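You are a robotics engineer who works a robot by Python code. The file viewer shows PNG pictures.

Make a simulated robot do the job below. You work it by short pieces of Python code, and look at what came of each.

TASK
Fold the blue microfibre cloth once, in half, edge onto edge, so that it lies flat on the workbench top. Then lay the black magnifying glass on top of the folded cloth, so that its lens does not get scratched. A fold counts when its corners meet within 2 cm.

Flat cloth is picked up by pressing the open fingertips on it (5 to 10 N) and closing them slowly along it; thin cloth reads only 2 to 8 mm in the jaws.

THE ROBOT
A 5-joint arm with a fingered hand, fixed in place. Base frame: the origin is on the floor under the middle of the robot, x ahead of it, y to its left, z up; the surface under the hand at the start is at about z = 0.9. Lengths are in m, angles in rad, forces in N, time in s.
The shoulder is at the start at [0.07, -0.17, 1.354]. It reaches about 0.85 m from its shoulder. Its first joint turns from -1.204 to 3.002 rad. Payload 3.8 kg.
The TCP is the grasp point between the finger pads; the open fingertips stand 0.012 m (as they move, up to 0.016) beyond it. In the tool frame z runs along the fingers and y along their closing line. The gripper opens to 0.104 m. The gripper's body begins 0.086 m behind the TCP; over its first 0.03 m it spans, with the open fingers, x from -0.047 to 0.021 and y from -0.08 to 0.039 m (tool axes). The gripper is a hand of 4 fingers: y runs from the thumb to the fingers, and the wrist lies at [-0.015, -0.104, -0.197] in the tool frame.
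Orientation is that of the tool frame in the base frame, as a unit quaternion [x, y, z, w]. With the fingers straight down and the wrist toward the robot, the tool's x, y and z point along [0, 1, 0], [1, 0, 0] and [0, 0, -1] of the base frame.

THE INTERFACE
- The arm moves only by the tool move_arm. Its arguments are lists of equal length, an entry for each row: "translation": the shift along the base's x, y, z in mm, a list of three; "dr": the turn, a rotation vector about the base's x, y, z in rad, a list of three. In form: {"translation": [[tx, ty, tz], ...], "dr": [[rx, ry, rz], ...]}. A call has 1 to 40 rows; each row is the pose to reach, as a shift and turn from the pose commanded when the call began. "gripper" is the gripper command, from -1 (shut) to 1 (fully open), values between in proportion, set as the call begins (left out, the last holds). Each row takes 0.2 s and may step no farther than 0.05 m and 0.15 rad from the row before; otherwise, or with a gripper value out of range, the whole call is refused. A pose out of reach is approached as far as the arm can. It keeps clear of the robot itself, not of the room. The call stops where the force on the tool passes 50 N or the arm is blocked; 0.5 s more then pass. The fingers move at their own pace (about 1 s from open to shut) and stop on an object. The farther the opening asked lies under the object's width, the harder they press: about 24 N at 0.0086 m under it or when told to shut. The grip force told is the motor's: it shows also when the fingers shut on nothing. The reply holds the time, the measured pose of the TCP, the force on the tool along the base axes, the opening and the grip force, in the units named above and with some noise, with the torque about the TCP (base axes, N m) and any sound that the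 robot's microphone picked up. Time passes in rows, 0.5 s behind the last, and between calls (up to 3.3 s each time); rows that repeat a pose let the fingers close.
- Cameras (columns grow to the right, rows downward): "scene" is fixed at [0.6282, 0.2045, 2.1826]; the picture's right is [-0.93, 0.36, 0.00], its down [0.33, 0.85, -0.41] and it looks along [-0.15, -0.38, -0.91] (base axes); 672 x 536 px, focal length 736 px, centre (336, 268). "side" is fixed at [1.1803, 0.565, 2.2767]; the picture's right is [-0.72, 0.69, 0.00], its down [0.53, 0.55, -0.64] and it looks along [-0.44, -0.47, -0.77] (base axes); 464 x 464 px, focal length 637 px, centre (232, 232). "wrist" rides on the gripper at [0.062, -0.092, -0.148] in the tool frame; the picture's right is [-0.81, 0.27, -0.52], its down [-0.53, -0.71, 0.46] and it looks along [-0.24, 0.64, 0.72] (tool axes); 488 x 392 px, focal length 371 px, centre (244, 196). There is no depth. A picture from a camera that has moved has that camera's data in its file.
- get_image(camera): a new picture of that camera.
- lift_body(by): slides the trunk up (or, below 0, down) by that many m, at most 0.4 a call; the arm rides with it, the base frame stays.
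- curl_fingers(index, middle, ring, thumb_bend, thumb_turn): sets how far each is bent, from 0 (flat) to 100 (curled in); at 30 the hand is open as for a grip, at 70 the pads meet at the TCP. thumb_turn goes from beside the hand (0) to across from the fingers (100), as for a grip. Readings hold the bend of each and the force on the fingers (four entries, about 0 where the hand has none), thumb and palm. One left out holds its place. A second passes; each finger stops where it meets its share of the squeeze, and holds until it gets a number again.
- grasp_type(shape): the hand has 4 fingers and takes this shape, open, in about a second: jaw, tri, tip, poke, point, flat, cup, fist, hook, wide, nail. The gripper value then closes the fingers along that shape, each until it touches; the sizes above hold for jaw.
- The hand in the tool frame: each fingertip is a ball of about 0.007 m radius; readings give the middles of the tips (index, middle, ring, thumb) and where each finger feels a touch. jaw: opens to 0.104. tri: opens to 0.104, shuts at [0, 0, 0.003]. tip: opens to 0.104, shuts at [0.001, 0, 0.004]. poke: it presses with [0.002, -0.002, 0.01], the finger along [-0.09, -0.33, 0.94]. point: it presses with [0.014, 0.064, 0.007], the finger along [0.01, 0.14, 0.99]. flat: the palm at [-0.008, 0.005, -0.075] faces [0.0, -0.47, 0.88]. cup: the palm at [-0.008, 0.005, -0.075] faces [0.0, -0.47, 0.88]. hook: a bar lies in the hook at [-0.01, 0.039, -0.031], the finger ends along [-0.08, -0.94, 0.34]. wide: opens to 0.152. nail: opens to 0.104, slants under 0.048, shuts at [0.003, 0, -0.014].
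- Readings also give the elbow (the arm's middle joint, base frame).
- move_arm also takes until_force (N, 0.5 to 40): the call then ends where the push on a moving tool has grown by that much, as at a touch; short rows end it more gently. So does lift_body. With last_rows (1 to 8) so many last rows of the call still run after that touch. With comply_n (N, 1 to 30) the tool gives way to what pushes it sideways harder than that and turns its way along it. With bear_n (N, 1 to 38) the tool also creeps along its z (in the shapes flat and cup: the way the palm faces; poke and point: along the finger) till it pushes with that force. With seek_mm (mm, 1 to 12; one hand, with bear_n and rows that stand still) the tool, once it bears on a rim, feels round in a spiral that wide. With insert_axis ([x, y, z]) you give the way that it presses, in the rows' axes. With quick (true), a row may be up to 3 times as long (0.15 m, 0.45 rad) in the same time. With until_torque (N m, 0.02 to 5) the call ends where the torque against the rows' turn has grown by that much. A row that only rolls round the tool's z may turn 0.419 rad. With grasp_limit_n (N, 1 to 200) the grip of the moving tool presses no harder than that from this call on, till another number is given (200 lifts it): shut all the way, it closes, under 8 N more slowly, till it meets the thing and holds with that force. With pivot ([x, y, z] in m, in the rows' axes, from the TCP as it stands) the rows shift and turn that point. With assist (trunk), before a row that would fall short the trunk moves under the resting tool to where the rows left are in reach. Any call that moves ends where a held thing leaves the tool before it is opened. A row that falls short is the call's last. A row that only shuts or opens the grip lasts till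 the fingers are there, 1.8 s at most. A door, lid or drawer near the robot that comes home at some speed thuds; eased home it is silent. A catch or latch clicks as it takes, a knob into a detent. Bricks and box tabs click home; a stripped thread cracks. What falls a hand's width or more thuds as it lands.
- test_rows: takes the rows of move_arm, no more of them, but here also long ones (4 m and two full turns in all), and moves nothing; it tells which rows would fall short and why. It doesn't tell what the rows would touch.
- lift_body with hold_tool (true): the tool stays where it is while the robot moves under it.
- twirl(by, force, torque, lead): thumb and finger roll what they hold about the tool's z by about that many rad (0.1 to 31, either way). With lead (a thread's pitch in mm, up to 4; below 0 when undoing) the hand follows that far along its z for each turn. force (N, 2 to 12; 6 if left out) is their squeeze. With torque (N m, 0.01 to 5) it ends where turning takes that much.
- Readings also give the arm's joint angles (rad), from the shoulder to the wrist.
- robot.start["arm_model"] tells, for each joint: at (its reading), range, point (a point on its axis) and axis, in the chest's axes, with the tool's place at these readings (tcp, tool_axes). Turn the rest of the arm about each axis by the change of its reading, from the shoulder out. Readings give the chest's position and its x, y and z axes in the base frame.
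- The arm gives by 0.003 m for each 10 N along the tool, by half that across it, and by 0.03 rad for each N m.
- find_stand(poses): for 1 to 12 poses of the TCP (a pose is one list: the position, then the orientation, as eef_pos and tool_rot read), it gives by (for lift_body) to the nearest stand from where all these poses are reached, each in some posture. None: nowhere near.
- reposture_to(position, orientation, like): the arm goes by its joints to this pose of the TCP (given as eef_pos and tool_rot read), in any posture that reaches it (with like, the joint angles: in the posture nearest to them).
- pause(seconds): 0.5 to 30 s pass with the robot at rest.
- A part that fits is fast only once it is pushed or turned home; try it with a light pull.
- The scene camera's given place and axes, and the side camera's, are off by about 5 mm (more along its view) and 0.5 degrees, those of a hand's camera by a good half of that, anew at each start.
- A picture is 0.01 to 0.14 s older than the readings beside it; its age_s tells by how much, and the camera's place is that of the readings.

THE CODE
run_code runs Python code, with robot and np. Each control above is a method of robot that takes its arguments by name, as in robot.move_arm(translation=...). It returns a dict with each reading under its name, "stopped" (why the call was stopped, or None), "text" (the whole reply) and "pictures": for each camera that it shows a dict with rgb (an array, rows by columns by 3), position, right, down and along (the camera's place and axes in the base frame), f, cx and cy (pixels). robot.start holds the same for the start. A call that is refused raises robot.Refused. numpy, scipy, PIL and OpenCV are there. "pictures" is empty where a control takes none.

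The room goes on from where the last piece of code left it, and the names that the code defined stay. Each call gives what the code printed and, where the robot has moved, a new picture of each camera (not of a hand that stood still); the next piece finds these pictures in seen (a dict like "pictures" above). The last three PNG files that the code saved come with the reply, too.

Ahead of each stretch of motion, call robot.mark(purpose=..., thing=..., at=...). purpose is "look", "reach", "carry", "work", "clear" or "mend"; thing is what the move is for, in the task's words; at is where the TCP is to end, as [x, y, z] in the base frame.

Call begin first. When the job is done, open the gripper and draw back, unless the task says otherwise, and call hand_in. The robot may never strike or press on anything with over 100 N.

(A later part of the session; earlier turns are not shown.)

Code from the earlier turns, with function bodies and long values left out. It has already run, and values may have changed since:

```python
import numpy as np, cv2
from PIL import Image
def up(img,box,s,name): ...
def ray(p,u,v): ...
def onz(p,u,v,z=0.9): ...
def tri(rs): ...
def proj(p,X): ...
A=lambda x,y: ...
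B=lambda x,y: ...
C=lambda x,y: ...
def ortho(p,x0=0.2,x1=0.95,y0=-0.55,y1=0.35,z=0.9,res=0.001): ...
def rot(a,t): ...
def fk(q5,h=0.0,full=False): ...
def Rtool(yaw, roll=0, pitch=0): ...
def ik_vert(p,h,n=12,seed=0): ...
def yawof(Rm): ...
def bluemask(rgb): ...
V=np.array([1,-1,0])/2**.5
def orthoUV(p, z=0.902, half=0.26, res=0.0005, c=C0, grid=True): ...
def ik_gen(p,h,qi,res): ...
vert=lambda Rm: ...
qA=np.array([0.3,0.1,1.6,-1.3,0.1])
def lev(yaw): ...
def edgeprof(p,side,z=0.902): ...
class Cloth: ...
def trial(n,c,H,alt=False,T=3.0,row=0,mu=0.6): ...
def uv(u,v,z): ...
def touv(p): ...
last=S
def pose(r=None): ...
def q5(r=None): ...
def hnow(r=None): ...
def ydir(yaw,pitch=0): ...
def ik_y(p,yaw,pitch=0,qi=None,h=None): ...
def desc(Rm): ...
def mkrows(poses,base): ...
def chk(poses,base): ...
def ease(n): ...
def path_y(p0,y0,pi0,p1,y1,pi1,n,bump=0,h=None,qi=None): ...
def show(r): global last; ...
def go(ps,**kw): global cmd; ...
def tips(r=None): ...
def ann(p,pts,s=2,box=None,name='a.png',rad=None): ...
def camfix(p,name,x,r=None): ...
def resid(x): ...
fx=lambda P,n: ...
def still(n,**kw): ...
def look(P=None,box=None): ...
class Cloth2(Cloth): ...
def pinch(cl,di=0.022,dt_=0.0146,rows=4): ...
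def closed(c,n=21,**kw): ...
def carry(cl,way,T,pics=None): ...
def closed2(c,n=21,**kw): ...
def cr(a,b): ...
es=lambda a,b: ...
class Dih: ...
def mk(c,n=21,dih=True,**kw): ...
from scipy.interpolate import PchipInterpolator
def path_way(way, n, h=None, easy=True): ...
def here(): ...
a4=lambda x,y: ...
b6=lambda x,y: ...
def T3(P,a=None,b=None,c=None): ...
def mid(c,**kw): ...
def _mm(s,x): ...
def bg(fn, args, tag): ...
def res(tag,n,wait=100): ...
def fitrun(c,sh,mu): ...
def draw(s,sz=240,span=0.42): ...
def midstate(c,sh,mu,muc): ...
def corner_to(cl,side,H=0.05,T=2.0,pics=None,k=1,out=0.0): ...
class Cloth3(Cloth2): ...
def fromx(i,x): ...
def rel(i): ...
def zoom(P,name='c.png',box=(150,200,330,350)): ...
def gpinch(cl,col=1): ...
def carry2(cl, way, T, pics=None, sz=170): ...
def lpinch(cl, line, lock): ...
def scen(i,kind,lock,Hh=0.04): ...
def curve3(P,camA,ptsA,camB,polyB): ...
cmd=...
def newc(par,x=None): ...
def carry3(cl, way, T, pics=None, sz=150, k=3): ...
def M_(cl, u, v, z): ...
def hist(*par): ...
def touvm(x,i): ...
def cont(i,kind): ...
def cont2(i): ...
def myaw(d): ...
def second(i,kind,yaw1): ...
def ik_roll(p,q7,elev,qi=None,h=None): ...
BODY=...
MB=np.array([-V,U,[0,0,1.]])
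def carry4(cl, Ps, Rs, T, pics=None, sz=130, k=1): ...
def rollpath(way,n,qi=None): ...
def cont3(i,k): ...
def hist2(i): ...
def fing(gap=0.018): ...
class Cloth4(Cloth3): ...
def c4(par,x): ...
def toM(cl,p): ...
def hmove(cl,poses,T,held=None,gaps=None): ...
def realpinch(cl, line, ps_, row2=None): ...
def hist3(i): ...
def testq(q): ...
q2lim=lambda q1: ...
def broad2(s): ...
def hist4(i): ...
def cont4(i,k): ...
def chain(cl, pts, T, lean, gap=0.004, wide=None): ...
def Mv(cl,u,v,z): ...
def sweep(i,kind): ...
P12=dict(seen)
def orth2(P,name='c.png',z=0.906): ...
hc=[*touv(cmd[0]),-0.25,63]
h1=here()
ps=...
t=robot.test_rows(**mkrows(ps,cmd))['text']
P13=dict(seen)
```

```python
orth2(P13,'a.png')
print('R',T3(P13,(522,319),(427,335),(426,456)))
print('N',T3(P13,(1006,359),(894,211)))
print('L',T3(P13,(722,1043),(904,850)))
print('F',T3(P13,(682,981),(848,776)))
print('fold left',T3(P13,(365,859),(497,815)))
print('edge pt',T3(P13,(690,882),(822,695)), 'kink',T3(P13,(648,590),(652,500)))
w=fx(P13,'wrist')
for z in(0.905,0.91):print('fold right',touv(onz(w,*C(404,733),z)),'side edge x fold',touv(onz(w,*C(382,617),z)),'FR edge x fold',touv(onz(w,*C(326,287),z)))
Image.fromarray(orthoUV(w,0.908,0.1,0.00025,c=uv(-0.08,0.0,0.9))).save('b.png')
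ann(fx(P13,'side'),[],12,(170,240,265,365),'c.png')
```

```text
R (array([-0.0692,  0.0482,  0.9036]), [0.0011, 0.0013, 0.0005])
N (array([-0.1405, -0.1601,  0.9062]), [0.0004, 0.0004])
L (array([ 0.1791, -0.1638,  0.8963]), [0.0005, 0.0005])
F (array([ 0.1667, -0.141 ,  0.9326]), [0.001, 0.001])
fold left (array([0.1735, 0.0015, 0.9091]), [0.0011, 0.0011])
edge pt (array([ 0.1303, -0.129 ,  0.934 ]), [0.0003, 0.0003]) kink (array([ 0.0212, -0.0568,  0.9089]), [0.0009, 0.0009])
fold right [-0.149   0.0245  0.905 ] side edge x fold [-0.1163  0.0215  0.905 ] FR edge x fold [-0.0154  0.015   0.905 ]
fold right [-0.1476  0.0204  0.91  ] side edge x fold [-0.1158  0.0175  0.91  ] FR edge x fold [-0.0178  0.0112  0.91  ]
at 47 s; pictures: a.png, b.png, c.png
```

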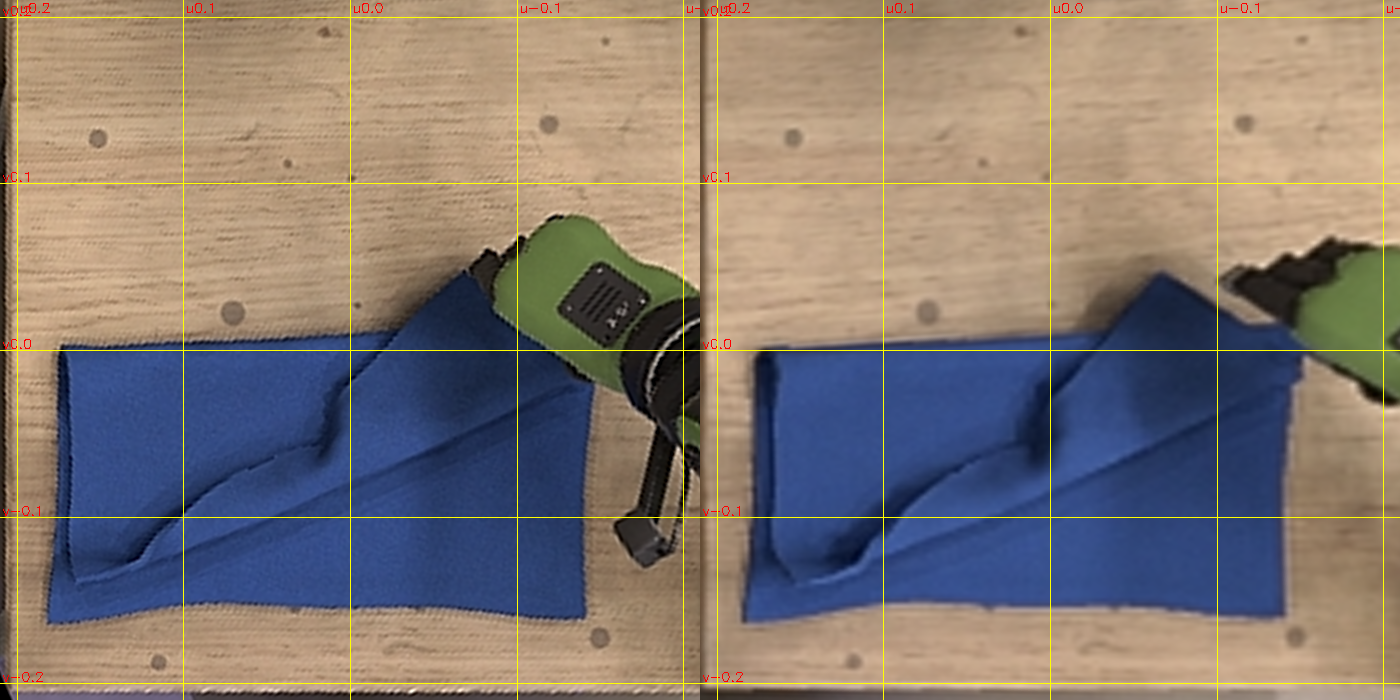

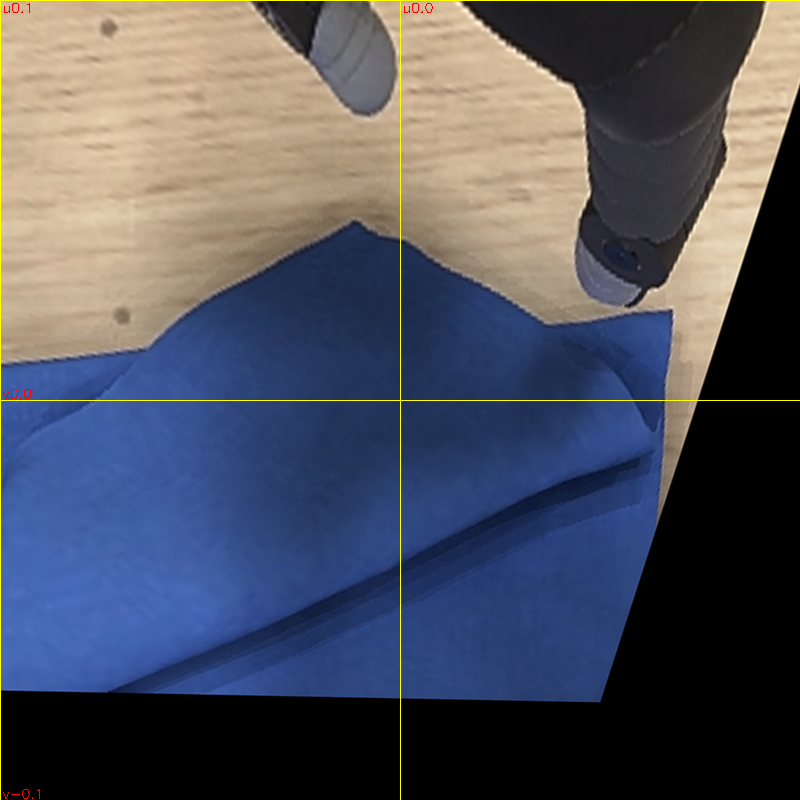

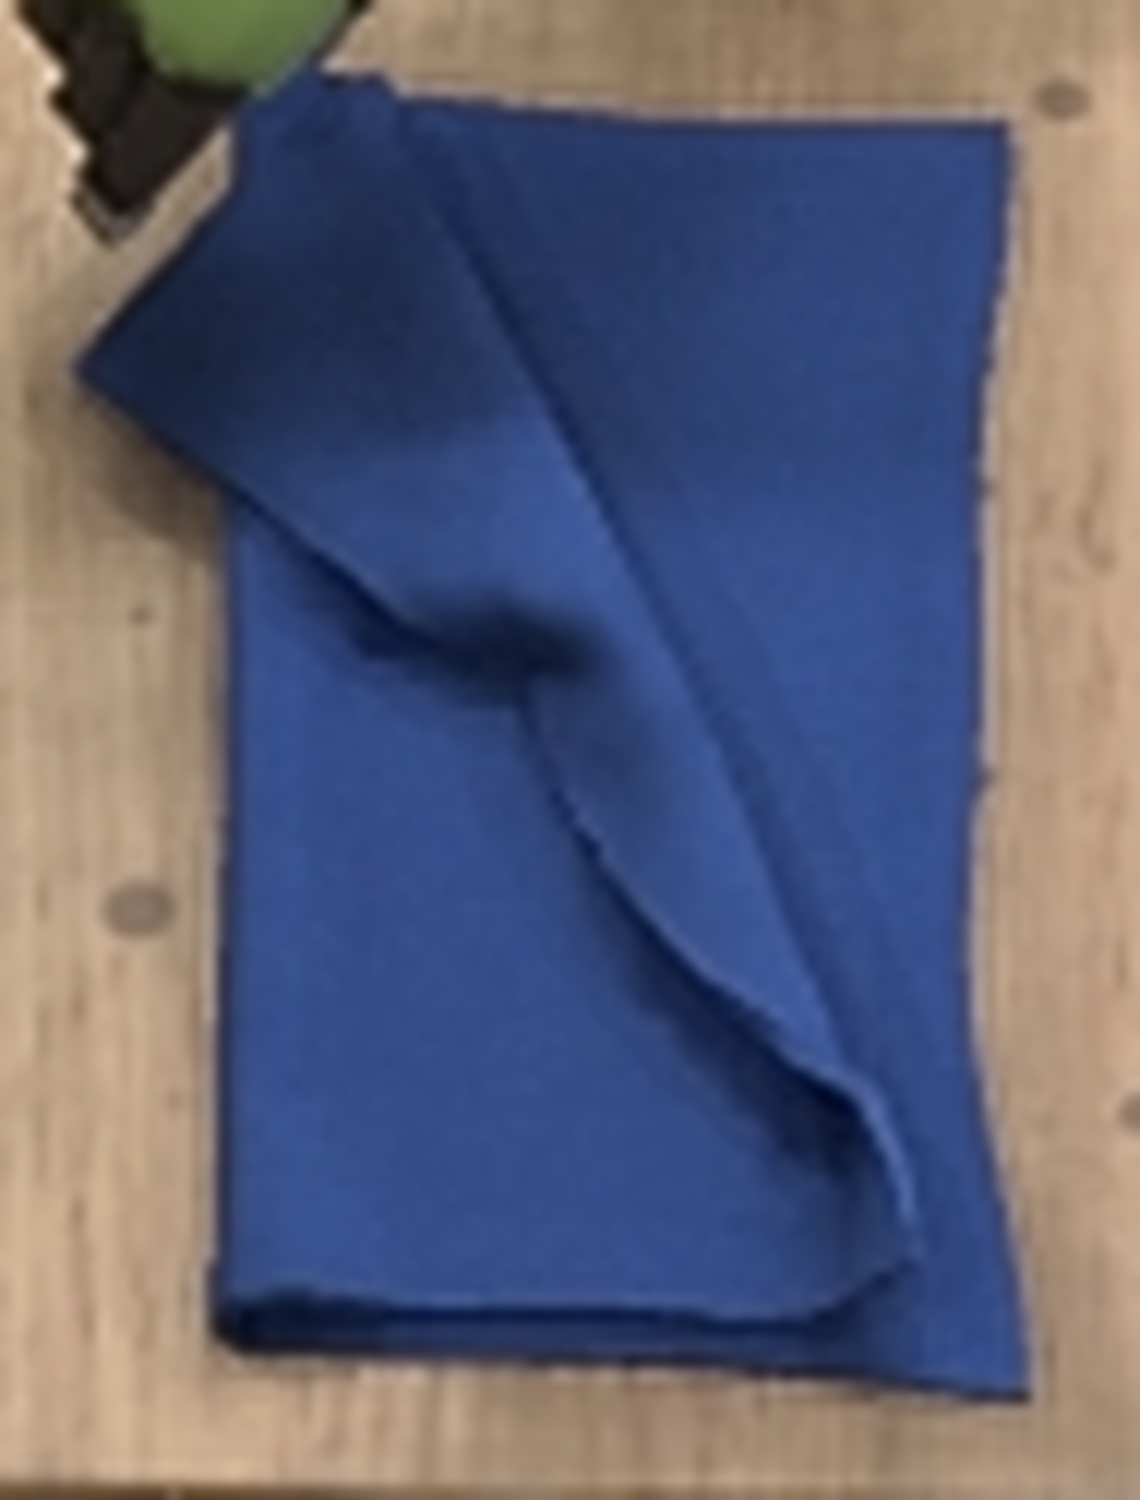

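```python
def enh(P,n,box,s,name):
    im=ann(fx(P,n),[],s,box,None).astype(float)[...,2];lo_,hi_=np.percentile(im,[1,97]);g=np.clip((im-lo_)/(hi_-lo_),0,1)*255
    g=np.dstack([g]*3).astype(np.uint8)
    for x in range((box[0]//10+1)*10,box[2],10): cv2.line(g,((x-box[0])*s,0),((x-box[0])*s,12),(255,0,0),1);cv2.putText(g,str(x),((x-box[0])*s-12,24),0,0.4,(255,0,0),1)
    for y in range((box[1]//10+1)*10,box[3],10): cv2.line(g,(0,(y-box[1])*s),(12,(y-box[1])*s),(255,0,0),1);cv2.putText(g,str(y),(14,(y-box[1])*s+4),0,0.4,(255,0,0),1)
    Image.fromarray(g).save(name)
def avg(n,k=6):
    ims=[robot.get_image(camera=n)['pictures'][n] for _ in range(k)];p=dict(ims[-1]);p['rgb']=np.mean([np.asarray(i['rgb'],float) for i in ims],0).round().astype(np.uint8);return p
P13={n:avg(n) for n in('scene','side','wrist')}
enh(P13,'scene',(245,315,315,415),10,'a.png');enh(P13,'side',(165,255,230,315),15,'b.png');enh(P13,'wrist',(20,10,230,250),4,'c.png')
```

```text
at 47 s; pictures: a.png, b.png, c.png
```

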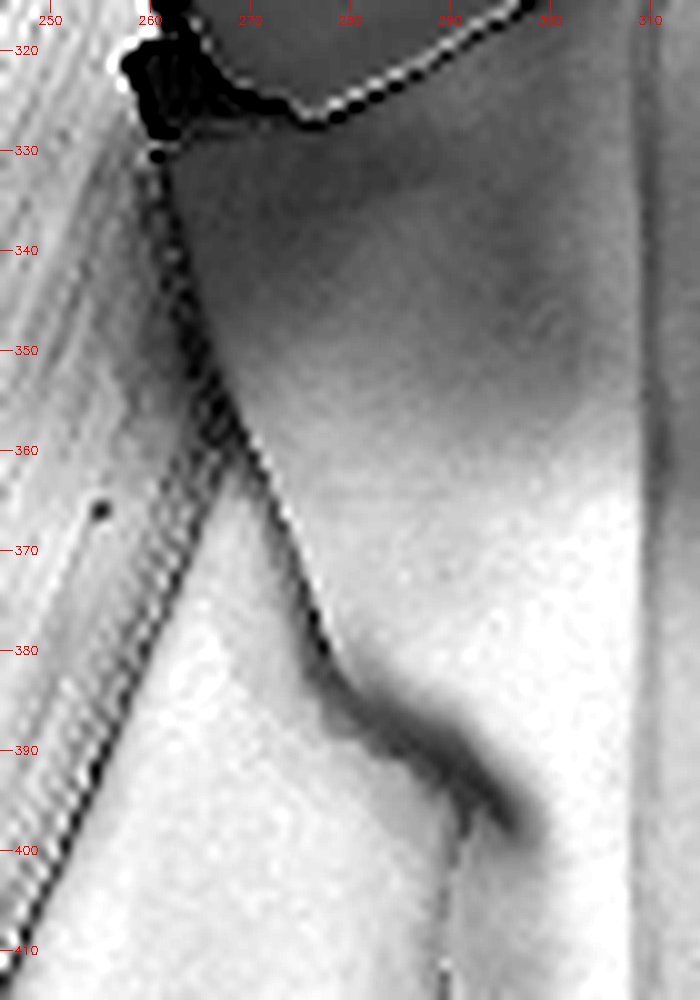

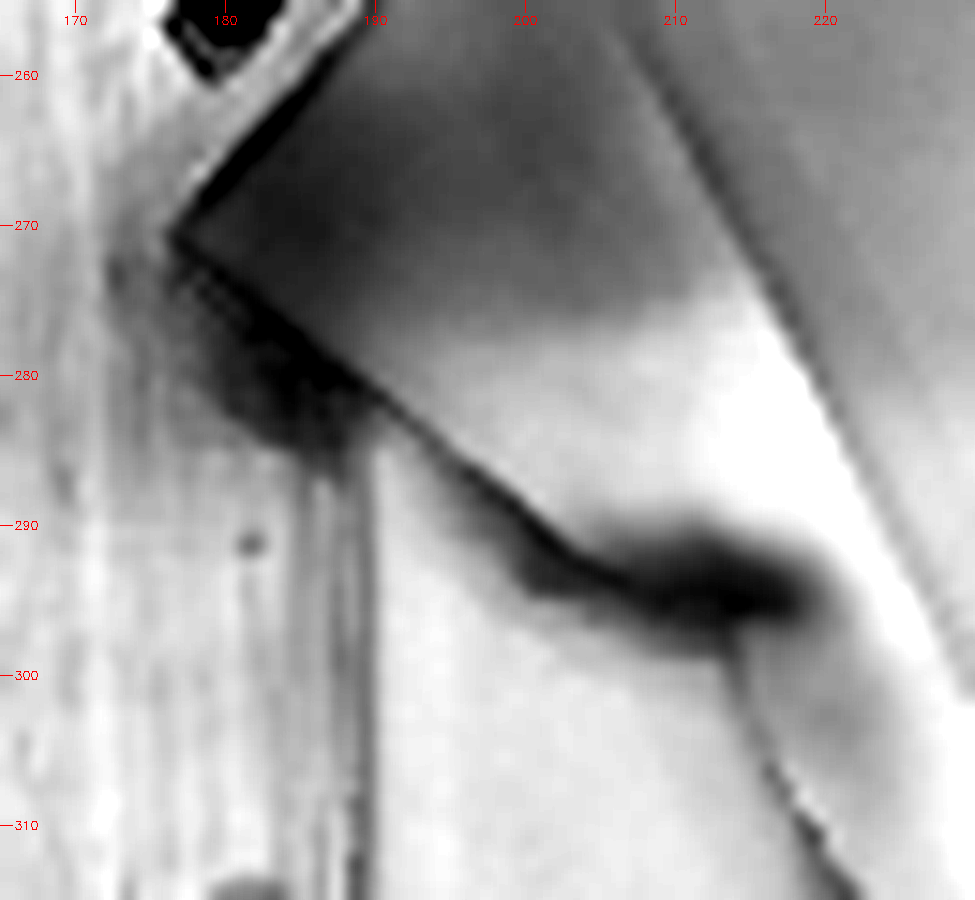

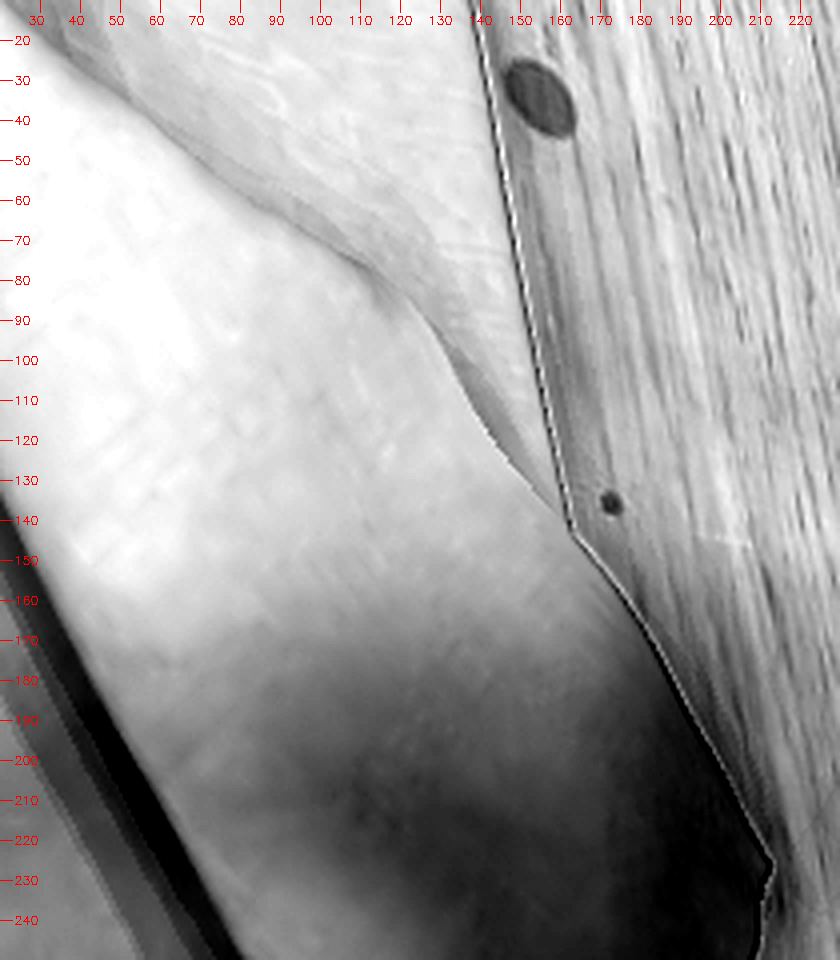

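```python
wp=[(205,213),(196,195),(187,177),(178,162),(163,143),(152,130),(142,117),(133,101),(124,86),(112,77)]
sp_=[(260.7,330),(262.7,338),(265.3,348),(268.6,357),(273,366),(277,377),(279.5,384),(284,389),(290,394)]
sd_=[(176.3,270.7),(182,275),(188.5,280),(194,284.7),(199,288.5),(203,292),(208,295),(213,297.5)]
print('wrist-scene');curve3(P13,'wrist',wp,'scene',sp_)
print('wrist-side');curve3(P13,'wrist',wp,'side',sd_)
print('scene-side');curve3(P13,'scene',sp_[1:],'side',sd_)
print('left part');curve3(P13,'scene',[a4(640,640),a4(638,700),a4(648,770),a4(668,840),a4(690,885),a4(688,930)],'side',[b6(652,500),b6(668,545),b6(690,585),b6(740,635),b6(790,680),b6(822,695),b6(840,735),b6(848,776)])
```

```text
wrist-scene
[-0.0599  0.0399  0.9076] [0.0001, 0.0001]
[-0.0492  0.0311  0.9112] [0.0001, 0.0001]
[-0.0392  0.0227  0.9146] [0.0, 0.0]
[-0.0314  0.015   0.9173] [0.0, 0.0]
[-0.0217  0.0046  0.919 ] [0.0001, 0.0001]
[-0.0155 -0.0028  0.9201] [0.0001, 0.0001]
[-0.0094 -0.0093  0.921 ] [0.0001, 0.0001]
[-0.0027 -0.0158  0.9237] [0.0001, 0.0001]
[ 0.0032 -0.0216  0.926 ] [0.0001, 0.0001]
[ 0.0082 -0.0265  0.9234] [0.0, 0.0]
wrist-side
[-0.0599  0.04    0.9076] [0.0001, 0.0001]
[-0.0494  0.0307  0.9117] [0.0, 0.0]
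[-0.0395  0.0219  0.9155] [0.0001, 0.0001]
[-0.0315  0.0145  0.9178] [0.0001, 0.0001]
[-0.0216  0.0046  0.9189] [0.0001, 0.0001]
[-0.015  -0.0022  0.9191] [0.0001, 0.0001]
[-0.0089 -0.0085  0.92  ] [0.0001, 0.0001]
[-0.002  -0.0147  0.9225] [0.0001, 0.0001]
[ 0.0044 -0.0205  0.9243] [0.0001, 0.0001]
[ 0.0087 -0.026   0.9226] [0.0001, 0.0001]
scene-side
[-0.0561  0.0369  0.9094] [0.0001, 0.0001]
[-0.039   0.0226  0.9171] [0.0, 0.0]
[-0.0256  0.0094  0.92  ] [0.0001, 0.0001]
[-0.0147 -0.0041  0.9168] [0.0001, 0.0001]
[ 0.0013 -0.0199  0.9202] [0.0, 0.0]
[ 0.0112 -0.0295  0.9213] [0.0, 0.0]
[ 0.015  -0.0397  0.9166] [0.0, 0.0]
[ 0.0173 -0.0518  0.9093] [0.0001, 0.0001]
left part
[ 0.0425 -0.0635  0.9079] [0.0001, 0.0001]
[ 0.0676 -0.0746  0.9142] [0.0001, 0.0001]
[ 0.0945 -0.0927  0.9251] [0.0001, 0.0001]
[ 0.1179 -0.1129  0.93  ] [0.0, 0.0]
[ 0.1315 -0.1293  0.9355] [0.0, 0.0]
[ 0.148  -0.1361  0.9353] [0.0, 0.0]
at 47 s; pictures: none, as the robot has not moved
```

```python
def rollfold(x,p,q,rad,z0,sel):
    # fold what lies on the sel side of the apex line p-q (model xy) over the top
    t=(q-p)/np.linalg.norm(q-p);n=np.array([-t[1],t[0]]);n*=np.sign(n@sel[1])
    s=(x[:,:2]-p)@n+rad;m=sel[0]&(s>0);y=x.copy();a=np.minimum(s[m]/rad,np.pi);rest=np.maximum(0,s[m]-np.pi*rad)
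    y[m,:2]+=np.outer(-s[m]+rad*np.sin(a)-rest,n);y[m,2]=z0+rad*(1-np.cos(a));return y,m
X0R=0.16
def Mr(u,v): return np.array([X0R-(v+0.162),u])
def build(par):
    cl=mk(par[0]);x=cl.x0.copy();x[:,1]+=0.02
    x,m=rollfold(x,Mr(0.174,0.000),Mr(-0.148,0.018),0.003,0,(np.ones(len(x),bool),np.array([-1.,0])))
    x,m2=rollfold(x,Mr(-0.143,-0.012),Mr(0.16,-0.135),0.003,0.006,(m&(x[:,2]>0.005),np.array([1.,0])))
    cl=c4(par,x);cl.step(0.15,damp=60);cl.step(0.8,damp=8);return cl.x
GQ=[(0.0145,0.2,0.6,0.6),(0.0145,0.2,0.5,1.0),(0.017,0.2,0.5,1.0),(0.012,0.2,0.5,0.8)]
pr=bg(build,[(g,) for g in GQ],'b1');xb=res('b1',4)
def toM(cl,p): t=touv(p);return np.array([X0R-(t[1]+0.162),t[0],t[2]-0.9025])
def uvm(x,i): return np.round([x[i,1],X0R-x[i,0]-0.162,x[i,2]],3)
for x in xb: print(uvm(x,0),uvm(x,20),uvm(x,440))
Image.fromarray(np.hstack([c4(GQ[0],x).draw(300) for x in xb])).save('a.png')
for yaw,pi in((10,-25),(15,-25),(5,-30),(15,-30)):
    q,Rm,e=ik_y(uv(-0.068,0.012,0.92),yaw,pi);print(desc(Rm),e,np.round(q,2))
for yaw,pi in((-5,0),(-25,0),(-35,0),(-20,15),(-35,15),(-10,25),(-45,0)):
    q,Rm,e=ik_y(uv(-0.11,-0.135,0.925),yaw,pi,qA);print(desc(Rm),round(e,4),np.round(q,2),np.round((BODY@Rm.T)[:,2],3))
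```

```text
[-0.078  0.069  0.   ] [ 0.17  -0.127  0.02 ] [ 0.18  -0.159  0.   ]
[-0.083  0.066  0.   ] [ 0.171 -0.123  0.02 ] [ 0.18  -0.159  0.   ]
[-0.083  0.063  0.   ] [ 0.17  -0.126  0.027] [ 0.181 -0.159  0.   ]
[-0.084  0.065  0.   ] [ 0.17  -0.088  0.006] [ 0.18 -0.16  0.  ]
yaw 10.0 pitch -25.0 roll -10.6 1.633495564775951e-06 [ 0.53  0.11  1.37 -1.66 -0.32]
yaw 15.0 pitch -25.0 roll -11.9 1.6334955596963862e-06 [ 0.52  0.11  1.39 -1.65 -0.41]
yaw 5.0 pitch -30.0 roll -8.2 1.6335983676915868e-06 [ 0.6   0.12  1.25 -1.71 -0.23]
yaw 15.0 pitch -30.0 roll -9.6 1.6335489827451867e-06 [ 0.59  0.1   1.28 -1.7  -0.41]
yaw -5.0 pitch -0.0 roll 2.2 0.0 [-0.13  0.03  2.2  -1.42  0.11] [0.15  0.061 0.061 0.101 0.021 0.015 0.196]
yaw -25.0 pitch -0.0 roll 17.0 0.0 [-0.2   0.07  2.21 -1.31  0.57] [0.16  0.064 0.064 0.102 0.024 0.017 0.184]
yaw -35.0 pitch -0.0 roll 27.3 0.0 [-0.28  0.09  2.22 -1.16  0.83] [0.16  0.064 0.064 0.098 0.025 0.018 0.168]
yaw -20.0 pitch 15.0 roll 19.1 0.0 [-0.36  0.08  2.2  -0.88  0.49] [0.131 0.073 0.047 0.077 0.032 0.006 0.148]
yaw -35.0 pitch 15.0 roll 40.5 0.0 [-0.46  0.13  2.12 -0.54  0.9 ] [0.124 0.069 0.044 0.066 0.033 0.007 0.108]
yaw -10.0 pitch 25.0 roll 10.9 0.0 [-0.42  0.06  2.17 -0.66  0.26] [ 0.103  0.074  0.032  0.059  0.035 -0.002  0.129]
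yaw -45.0 pitch -0.0 roll 45.7 0.0 [-0.42  0.12  2.16 -0.77  1.18] [0.148 0.059 0.059 0.085 0.025 0.018 0.127]
at 47 s; pictures: a.png
```

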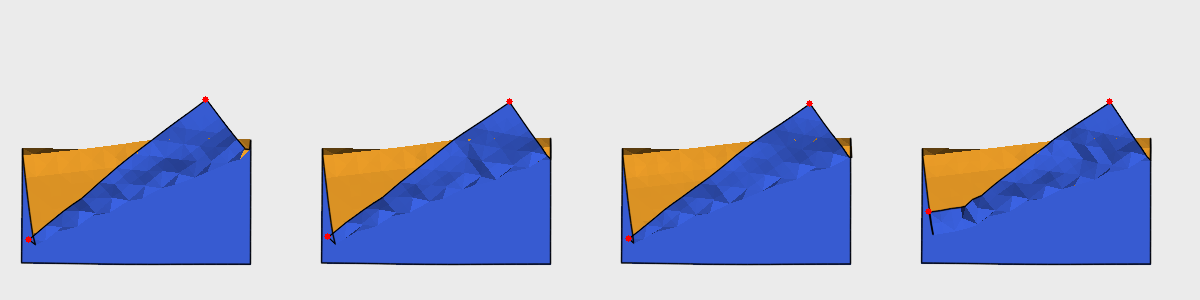

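```python
HS=np.array([[0.002,0,0.002],[0.002,0,-0.014],[-0.014,0,0.002]])
def way_poses(way,n,qi):
    way=np.array(way,float);d=np.r_[0,np.cumsum(np.linalg.norm(np.diff(way[:,:3],axis=0),axis=1))];f=PchipInterpolator(d/d[-1],way);q=qi;out=[]
    for t in np.r_[0,ease(n)]:
        w=f(t);p=uv(*w[:3]);q,Rm,e=ik_y(p,w[3],w[4],q);out.append((p,Rm))
    return out
g0=(-0.07,0.028,0.925,10,-27)
VAR={'low':[g0,(-0.078,0.0,0.945,3,-15),(-0.095,-0.07,0.945,-12,0),(-0.108,-0.135,0.925,-22,12)],
     'high':[g0,(-0.078,0.01,0.97,3,-15),(-0.095,-0.06,0.99,-12,0),(-0.104,-0.115,0.965,-20,10),(-0.108,-0.135,0.925,-22,12)],
     'out':[g0,(-0.095,0.0,0.945,3,-15),(-0.115,-0.07,0.945,-20,0),(-0.108,-0.135,0.925,-35,12)]}
PV={k:way_poses(w,20,q5()) for k,w in VAR.items()}
def pullR(i,k):
    cl=c4(GQ[i],xb[i]);cl.ids=[23,2,22];p,Rm=PV[k][0];h0_=(cl.x[cl.ids]-toM(cl,p))@(MB@Rm);r=[]
    hs=[h0_*(1-t)+HS*t for t in np.linspace(0,1,5)];hmove(cl,[(p,Rm)]*5,0.4,hs,[0.3]*5);hmove(cl,[(p,Rm)]*2,0.2,HS,[0.05,0.017])
    hmove(cl,PV[k][:11],1.0,HS,[0.017]*11);r.append(cl.draw(150));hmove(cl,PV[k][10:],1.0,HS,[0.017]*11);e=PV[k][-1];hmove(cl,[e,e],0.3,HS,[0.017]*2);r.append(cl.draw(150))
    hmove(cl,[e,e,(e[0]-0.01*V+[0,0,0.05],e[1])],0.7,None,[0.017,0.035,0.04]);cl.step(0.6);r.append(cl.draw(150));return np.hstack(r),cl.err(),cl.x.copy()
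G=[(i,k) for i in range(4) for k in PV]
pr=bg(pullR,G,'r1');oc=res('r1',len(G),118)
for g,x in zip(G,oc):
    if x: print(GQ[g[0]],g[1],x[1],'R',uvm(x[2],0),'N',uvm(x[2],420),'F',uvm(x[2],20),'L',uvm(x[2],440))
if all(oc): Image.fromarray(np.vstack([np.hstack([q[0] for q in oc[i*3:i*3+3]]) for i in range(4)])).save('a.png')
```

```text
(0.0145, 0.2, 0.6, 0.6) low [0.014 0.073] R [-0.142 -0.148  0.002] N [-0.14  -0.161  0.   ] F [ 0.134 -0.104  0.002] L [ 0.18  -0.159  0.   ]
(0.0145, 0.2, 0.6, 0.6) high [0.007 0.003] R [-0.141 -0.155  0.003] N [-0.14  -0.161  0.   ] F [ 0.18  -0.159  0.003] L [ 0.18  -0.159  0.   ]
(0.0145, 0.2, 0.6, 0.6) out [0.014 0.003] R [-0.139 -0.148  0.003] N [-0.14  -0.162  0.   ] F [ 0.181 -0.158  0.   ] L [ 0.18  -0.159  0.003]
(0.0145, 0.2, 0.5, 1.0) low [0.016 0.069] R [-0.143 -0.146  0.003] N [-0.14  -0.162  0.   ] F [ 0.156 -0.095  0.003] L [ 0.18 -0.16  0.  ]
(0.0145, 0.2, 0.5, 1.0) high [0.012 0.075] R [-0.138 -0.151  0.003] N [-0.14  -0.162  0.   ] F [ 0.147 -0.092  0.003] L [ 0.18  -0.159  0.   ]
(0.0145, 0.2, 0.5, 1.0) out [0.017 0.01 ] R [-0.143 -0.147  0.003] N [-0.14  -0.163  0.   ] F [ 0.176 -0.15   0.003] L [ 0.18  -0.159  0.   ]
(0.017, 0.2, 0.5, 1.0) low [0.014 0.012] R [-0.139 -0.148  0.003] N [-0.14  -0.162  0.   ] F [ 0.174 -0.15   0.003] L [ 0.181 -0.16   0.   ]
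(0.017, 0.2, 0.5, 1.0) high [0.015 0.008] R [-0.144 -0.148  0.003] N [-0.14  -0.162  0.   ] F [ 0.176 -0.154  0.003] L [ 0.181 -0.16   0.   ]
(0.017, 0.2, 0.5, 1.0) out [0.03  0.014] R [-0.151 -0.134  0.001] N [-0.14  -0.162  0.   ] F [ 0.168 -0.155  0.003] L [ 0.181 -0.16   0.   ]
(0.012, 0.2, 0.5, 0.8) low [0.011 0.02 ] R [-0.131 -0.156  0.003] N [-0.14  -0.162  0.   ] F [ 0.164 -0.149  0.   ] L [ 0.18 -0.16  0.  ]
(0.012, 0.2, 0.5, 0.8) high [0.015 0.131] R [-0.137 -0.156  0.013] N [-0.14  -0.163  0.   ] F [ 0.156 -0.031  0.006] L [ 0.18 -0.16  0.  ]
(0.012, 0.2, 0.5, 0.8) out [0.042 0.135] R [-0.135 -0.125  0.017] N [-0.14  -0.163  0.   ] F [ 0.156 -0.027  0.006] L [ 0.18 -0.16  0.  ]
at 47 s; pictures: a.png
```

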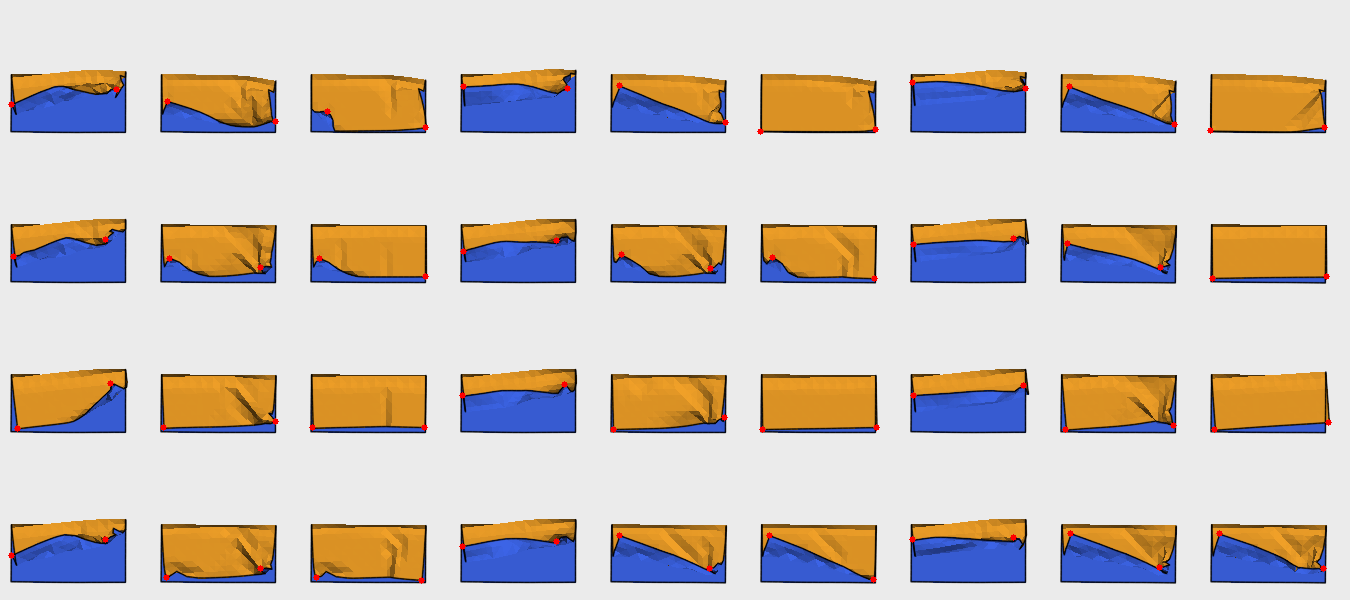

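```python
def for_tip(tipuvz,yaw,pitch,tl,qi=None,h=None):
    X=uv(*tipuvz);p=X.copy();q=qi
    for _ in range(3):
        q,Rm,e=ik_y(p,yaw,pitch,q,h);p=X-Rm@np.array(tl)
    return p,Rm
robot.mark(purpose='reach',thing='blue microfibre cloth (under the right corner)',at=uv(-0.075,0.012,0.922).tolist())
p1,R1=for_tip((-0.018,0.026,0.925),12,-27,(0.0,0.0225,0.004))
h1=here();e1=touv(p1)
ps=path_way([h1,((h1[0]+e1[0])/2,(h1[1]+e1[1])/2,0.958,9,-15),(*e1,12,-27)],6)
print(e1,desc(ps[-1][1]),chk(ps,cmd));t=robot.test_rows(**mkrows(ps,cmd))['text'];print(t)
if t.startswith('every'): r=go(ps,gripper=-0.4);print(r['fingertips'])
```

```text
[-0.033   0.0156  0.9387] yaw 12.0 pitch -27.0 roll -7.6 (np.float64(0.01403618784610836), 0.09985078232083992)
every row is in reach
fingertips at the last pose, as now bent (base frame): [[0.611, -0.21, 0.919], [0.605, -0.212, 0.982], [0.609, -0.227, 0.992], [0.557, -0.221, 0.949]]
t 48.5 stop None uvz [-0.0322  0.0168  0.937 ] yaw 12.0 pitch -27.2 roll -7.4 F [0.4, -0.6, 0.8] T [0.0, 0.02, -0.03] w 0.0317 ff 0.1 [0.0, 0.1, 0.1, 0.0, 0.0, 0.1] bend [57.0, 93.0, 95.0, 58.0, 100.0]
  tips uvz [[-0.0163, 0.0277, 0.9236], [-0.0181, 0.0291, 0.9808], [-0.0245, 0.043, 0.9929], [-0.0512, 0.0045, 0.945]]
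[[0.0, 0.0233, 0.0031], [-0.0087, -0.0035, -0.0467], [-0.0252, -0.0072, -0.0564], [0.0004, -0.0238, 0.0032]]
at 48 s; pictures: scene, wrist, side
```

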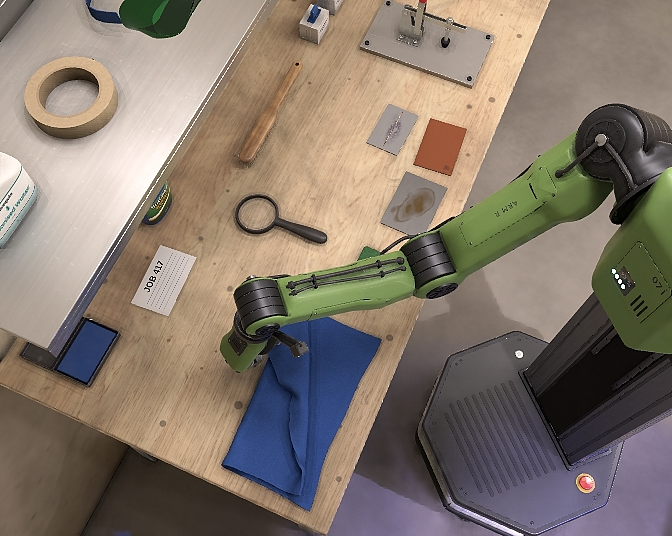

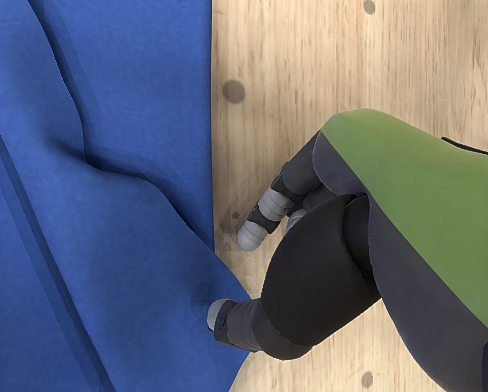

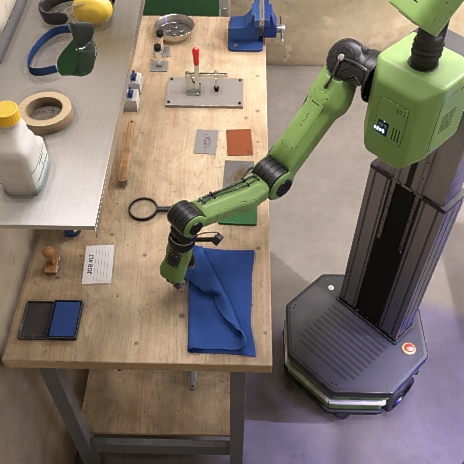

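```python
P14=dict(seen);w=fx(P14,'wrist')
for px in((212,100),(213,200),(214,245)): print(touv(onz(w,*px,0.908)))
tl=np.array(last['fingertips'][0])
ps=[];q=q5()
for tp_ in[(-0.018,0.0245,0.917),(-0.021,0.0215,0.9115),(-0.028,0.021,0.910),(-0.036,0.021,0.9098),(-0.044,0.0215,0.9098),(-0.051,0.022,0.9098),(-0.057,0.0225,0.9098)]:
    ps.append(for_tip(tp_,12,-27,tl,q))
r=go(ps,until_force=2.5)
```

```text
[0.0586 0.0082 0.908 ]
[0.0026 0.0116 0.908 ]
[-0.0226  0.0134  0.908 ]
t 51.1 stop stopped in row 7: the force on the tool changed by as much as was asked; the commanded pose now lies on the row's line, as far along as the tool got uvz [-0.0648  0.0111  0.9219] yaw 11.8 pitch -26.9 roll -10.2 F [0.9, -0.5, 2.8] T [0.01, -0.01, -0.01] w 0.0295 ff 0.1 [2.8, 0.0, 0.0, 0.1, 0.1, 0.0] bend [58.0, 93.0, 95.0, 57.0, 100.0]
  tips uvz [[-0.051, 0.0204, 0.909], [-0.0497, 0.0214, 0.9659], [-0.0557, 0.0348, 0.9786], [-0.0839, -0.0012, 0.9298]]
at 51 s; pictures: scene, wrist, side
```

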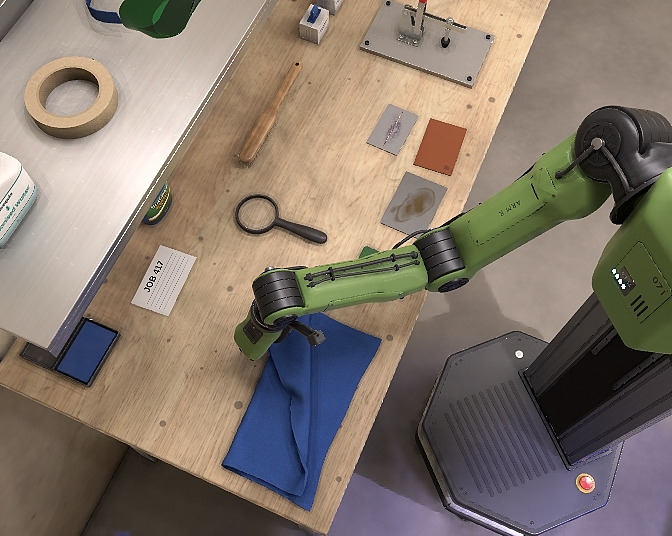

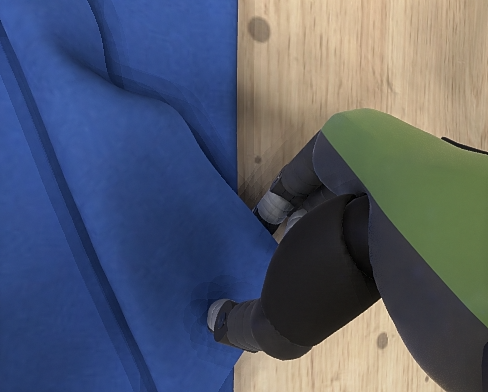

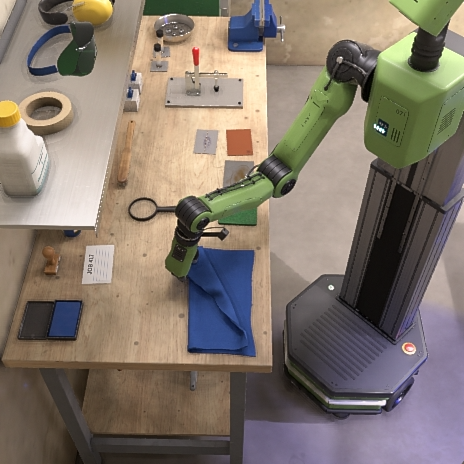

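```python
P15=dict(seen);zoom(P15,box=(150,170,330,350))
i1=ann(fx(P15,'scene'),tips()[[0,3]],9,(230,300,300,370),None,0.007);i2=ann(fx(P15,'side'),tips()[[0,3]],9,(150,235,220,305),None,0.007)
Image.fromarray((255*(np.hstack([i1,i2])/255.)**0.7).astype(np.uint8)).save('a.png')
```

```text
at 51 s; pictures: c.png, a.png
```

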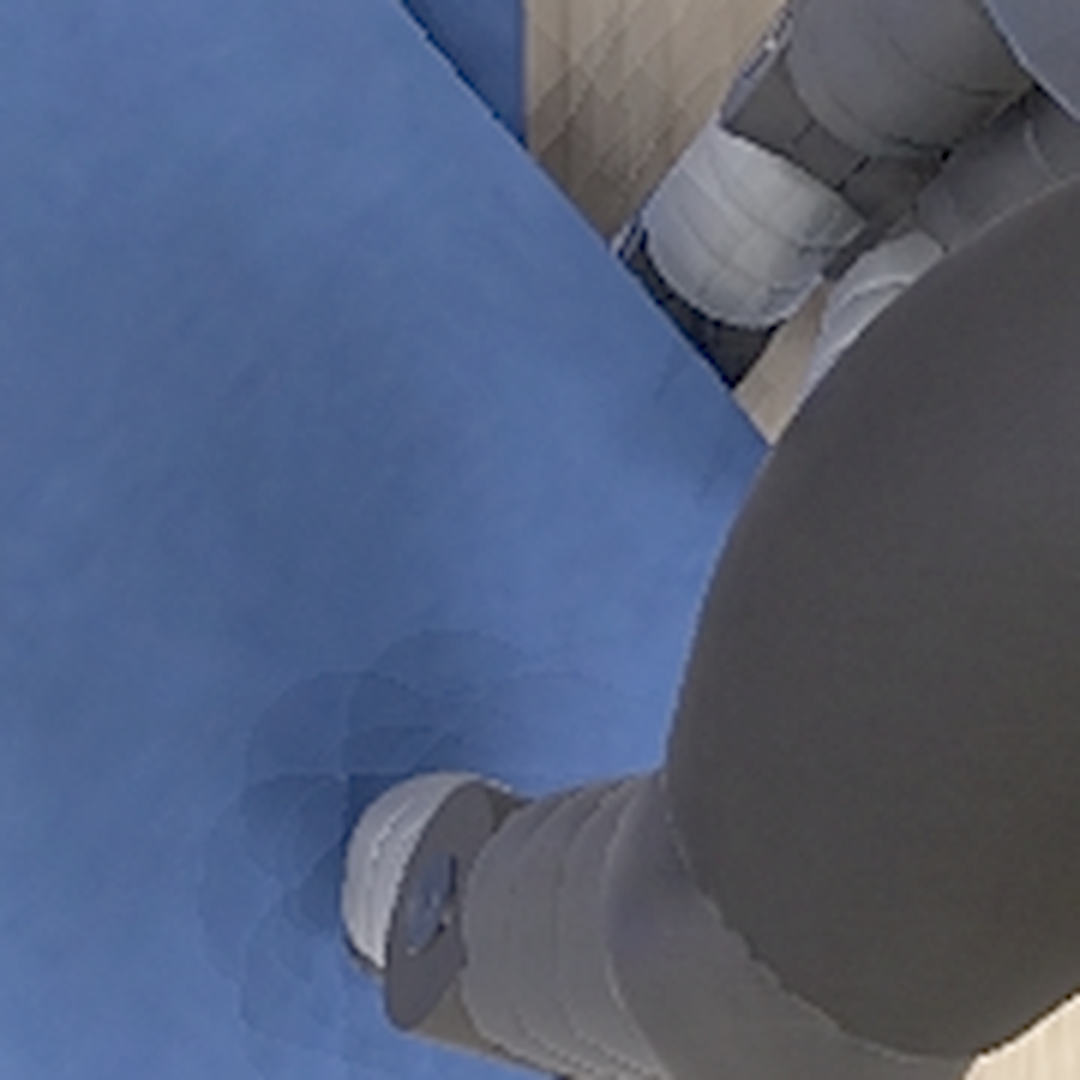

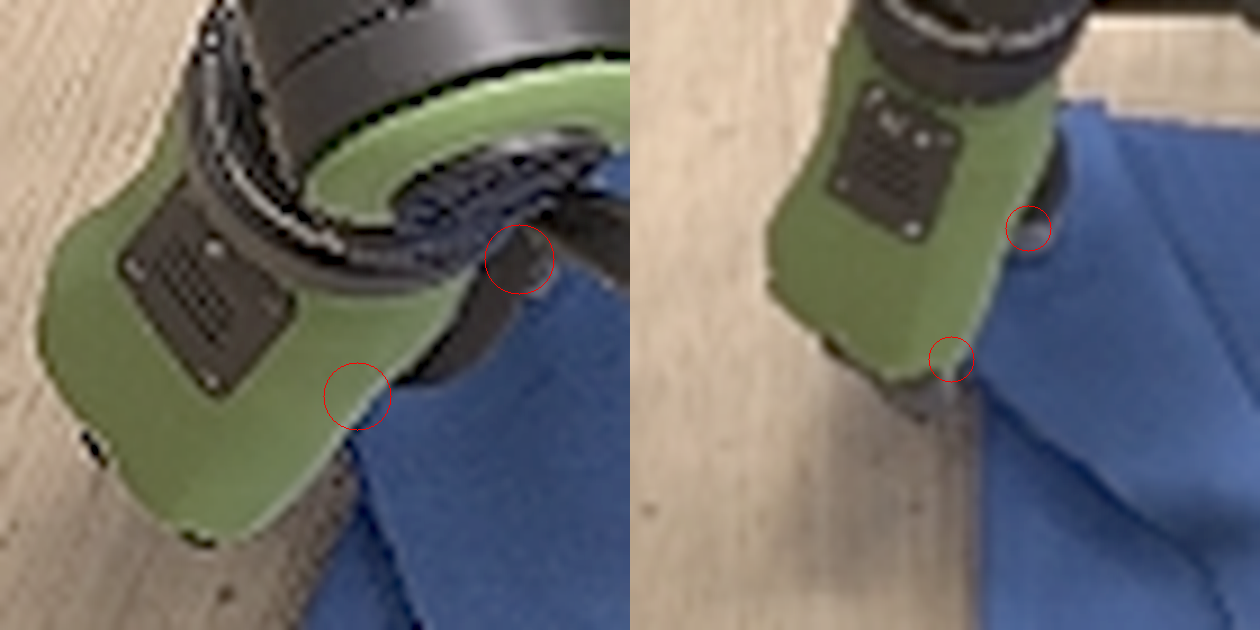

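```python
robot.mark(purpose='work',thing='blue microfibre cloth (right corner onto its mate)',at=uv(-0.11,-0.135,0.925).tolist())
h1=here()
ps=[]
for t in(0.4,0.8,1,1,1):
    p=uv(h1[0]-0.001*t,h1[1]+0.004*t,h1[2]+0.006*t);ps.append((p,ik_y(p,h1[3],h1[4])[1]))
r=go(ps,gripper=-1);print(r['fingertips'],np.linalg.norm(np.subtract(r['fingertips'][0],r['fingertips'][3])))
```

```text
t 52.6 stop None uvz [-0.0648  0.0138  0.9279] yaw 11.6 pitch -26.9 roll -10.3 F [-0.6, 0.3, 0.2] T [-0.02, -0.02, -0.01] w 0.0 ff 3.3 [0.0, 0.1, 0.0, 0.1, 0.0, 0.0] bend [68.0, 93.0, 95.0, 70.0, 100.0]
  tips uvz [[-0.0618, 0.0148, 0.923], [-0.0496, 0.0241, 0.9718], [-0.0556, 0.0375, 0.9846], [-0.0749, 0.0079, 0.9294]]
[[0.0013, 0.005, 0.0028], [-0.0087, -0.0035, -0.0467], [-0.0252, -0.0072, -0.0564], [0.0001, -0.011, 0.004]] 0.016089748288895013
at 53 s; pictures: scene, wrist, side
```

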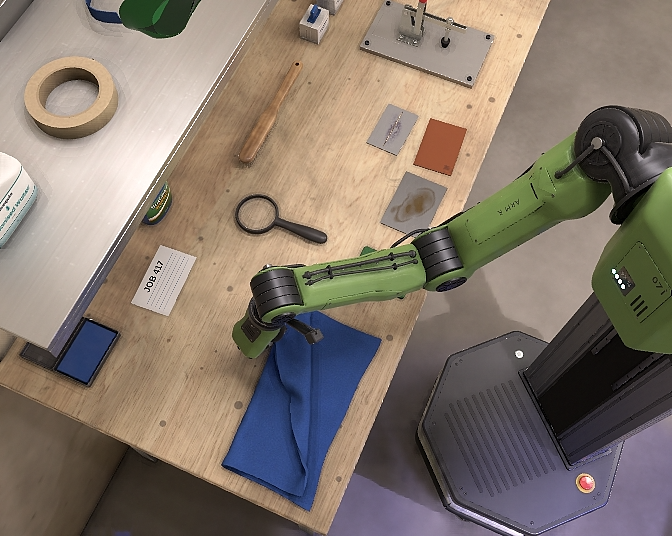

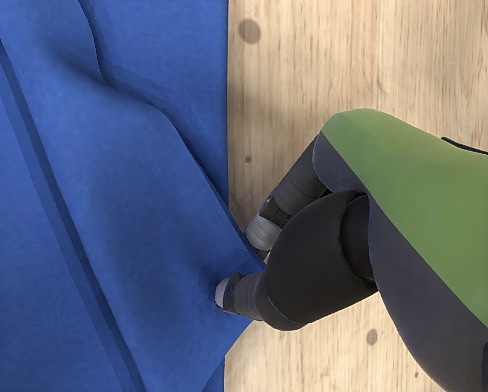

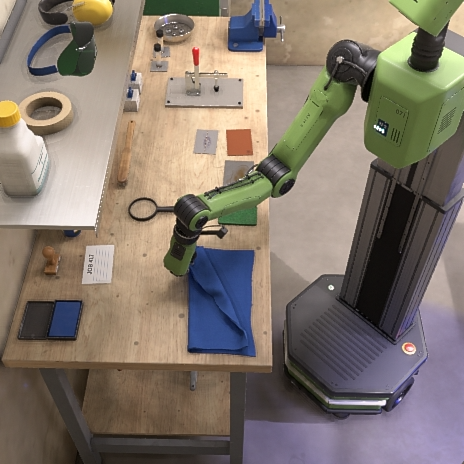

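```python
P16=dict(seen);zoom(P16,box=(150,170,330,350))
i1=ann(fx(P16,'scene'),tips()[[0,3]],9,(230,300,300,370),None,0.007);i2=ann(fx(P16,'side'),tips()[[0,3]],9,(150,235,220,305),None,0.007)
Image.fromarray((255*(np.hstack([i1,i2])/255.)**0.7).astype(np.uint8)).save('a.png')
```

```text
at 53 s; pictures: c.png, a.png
```

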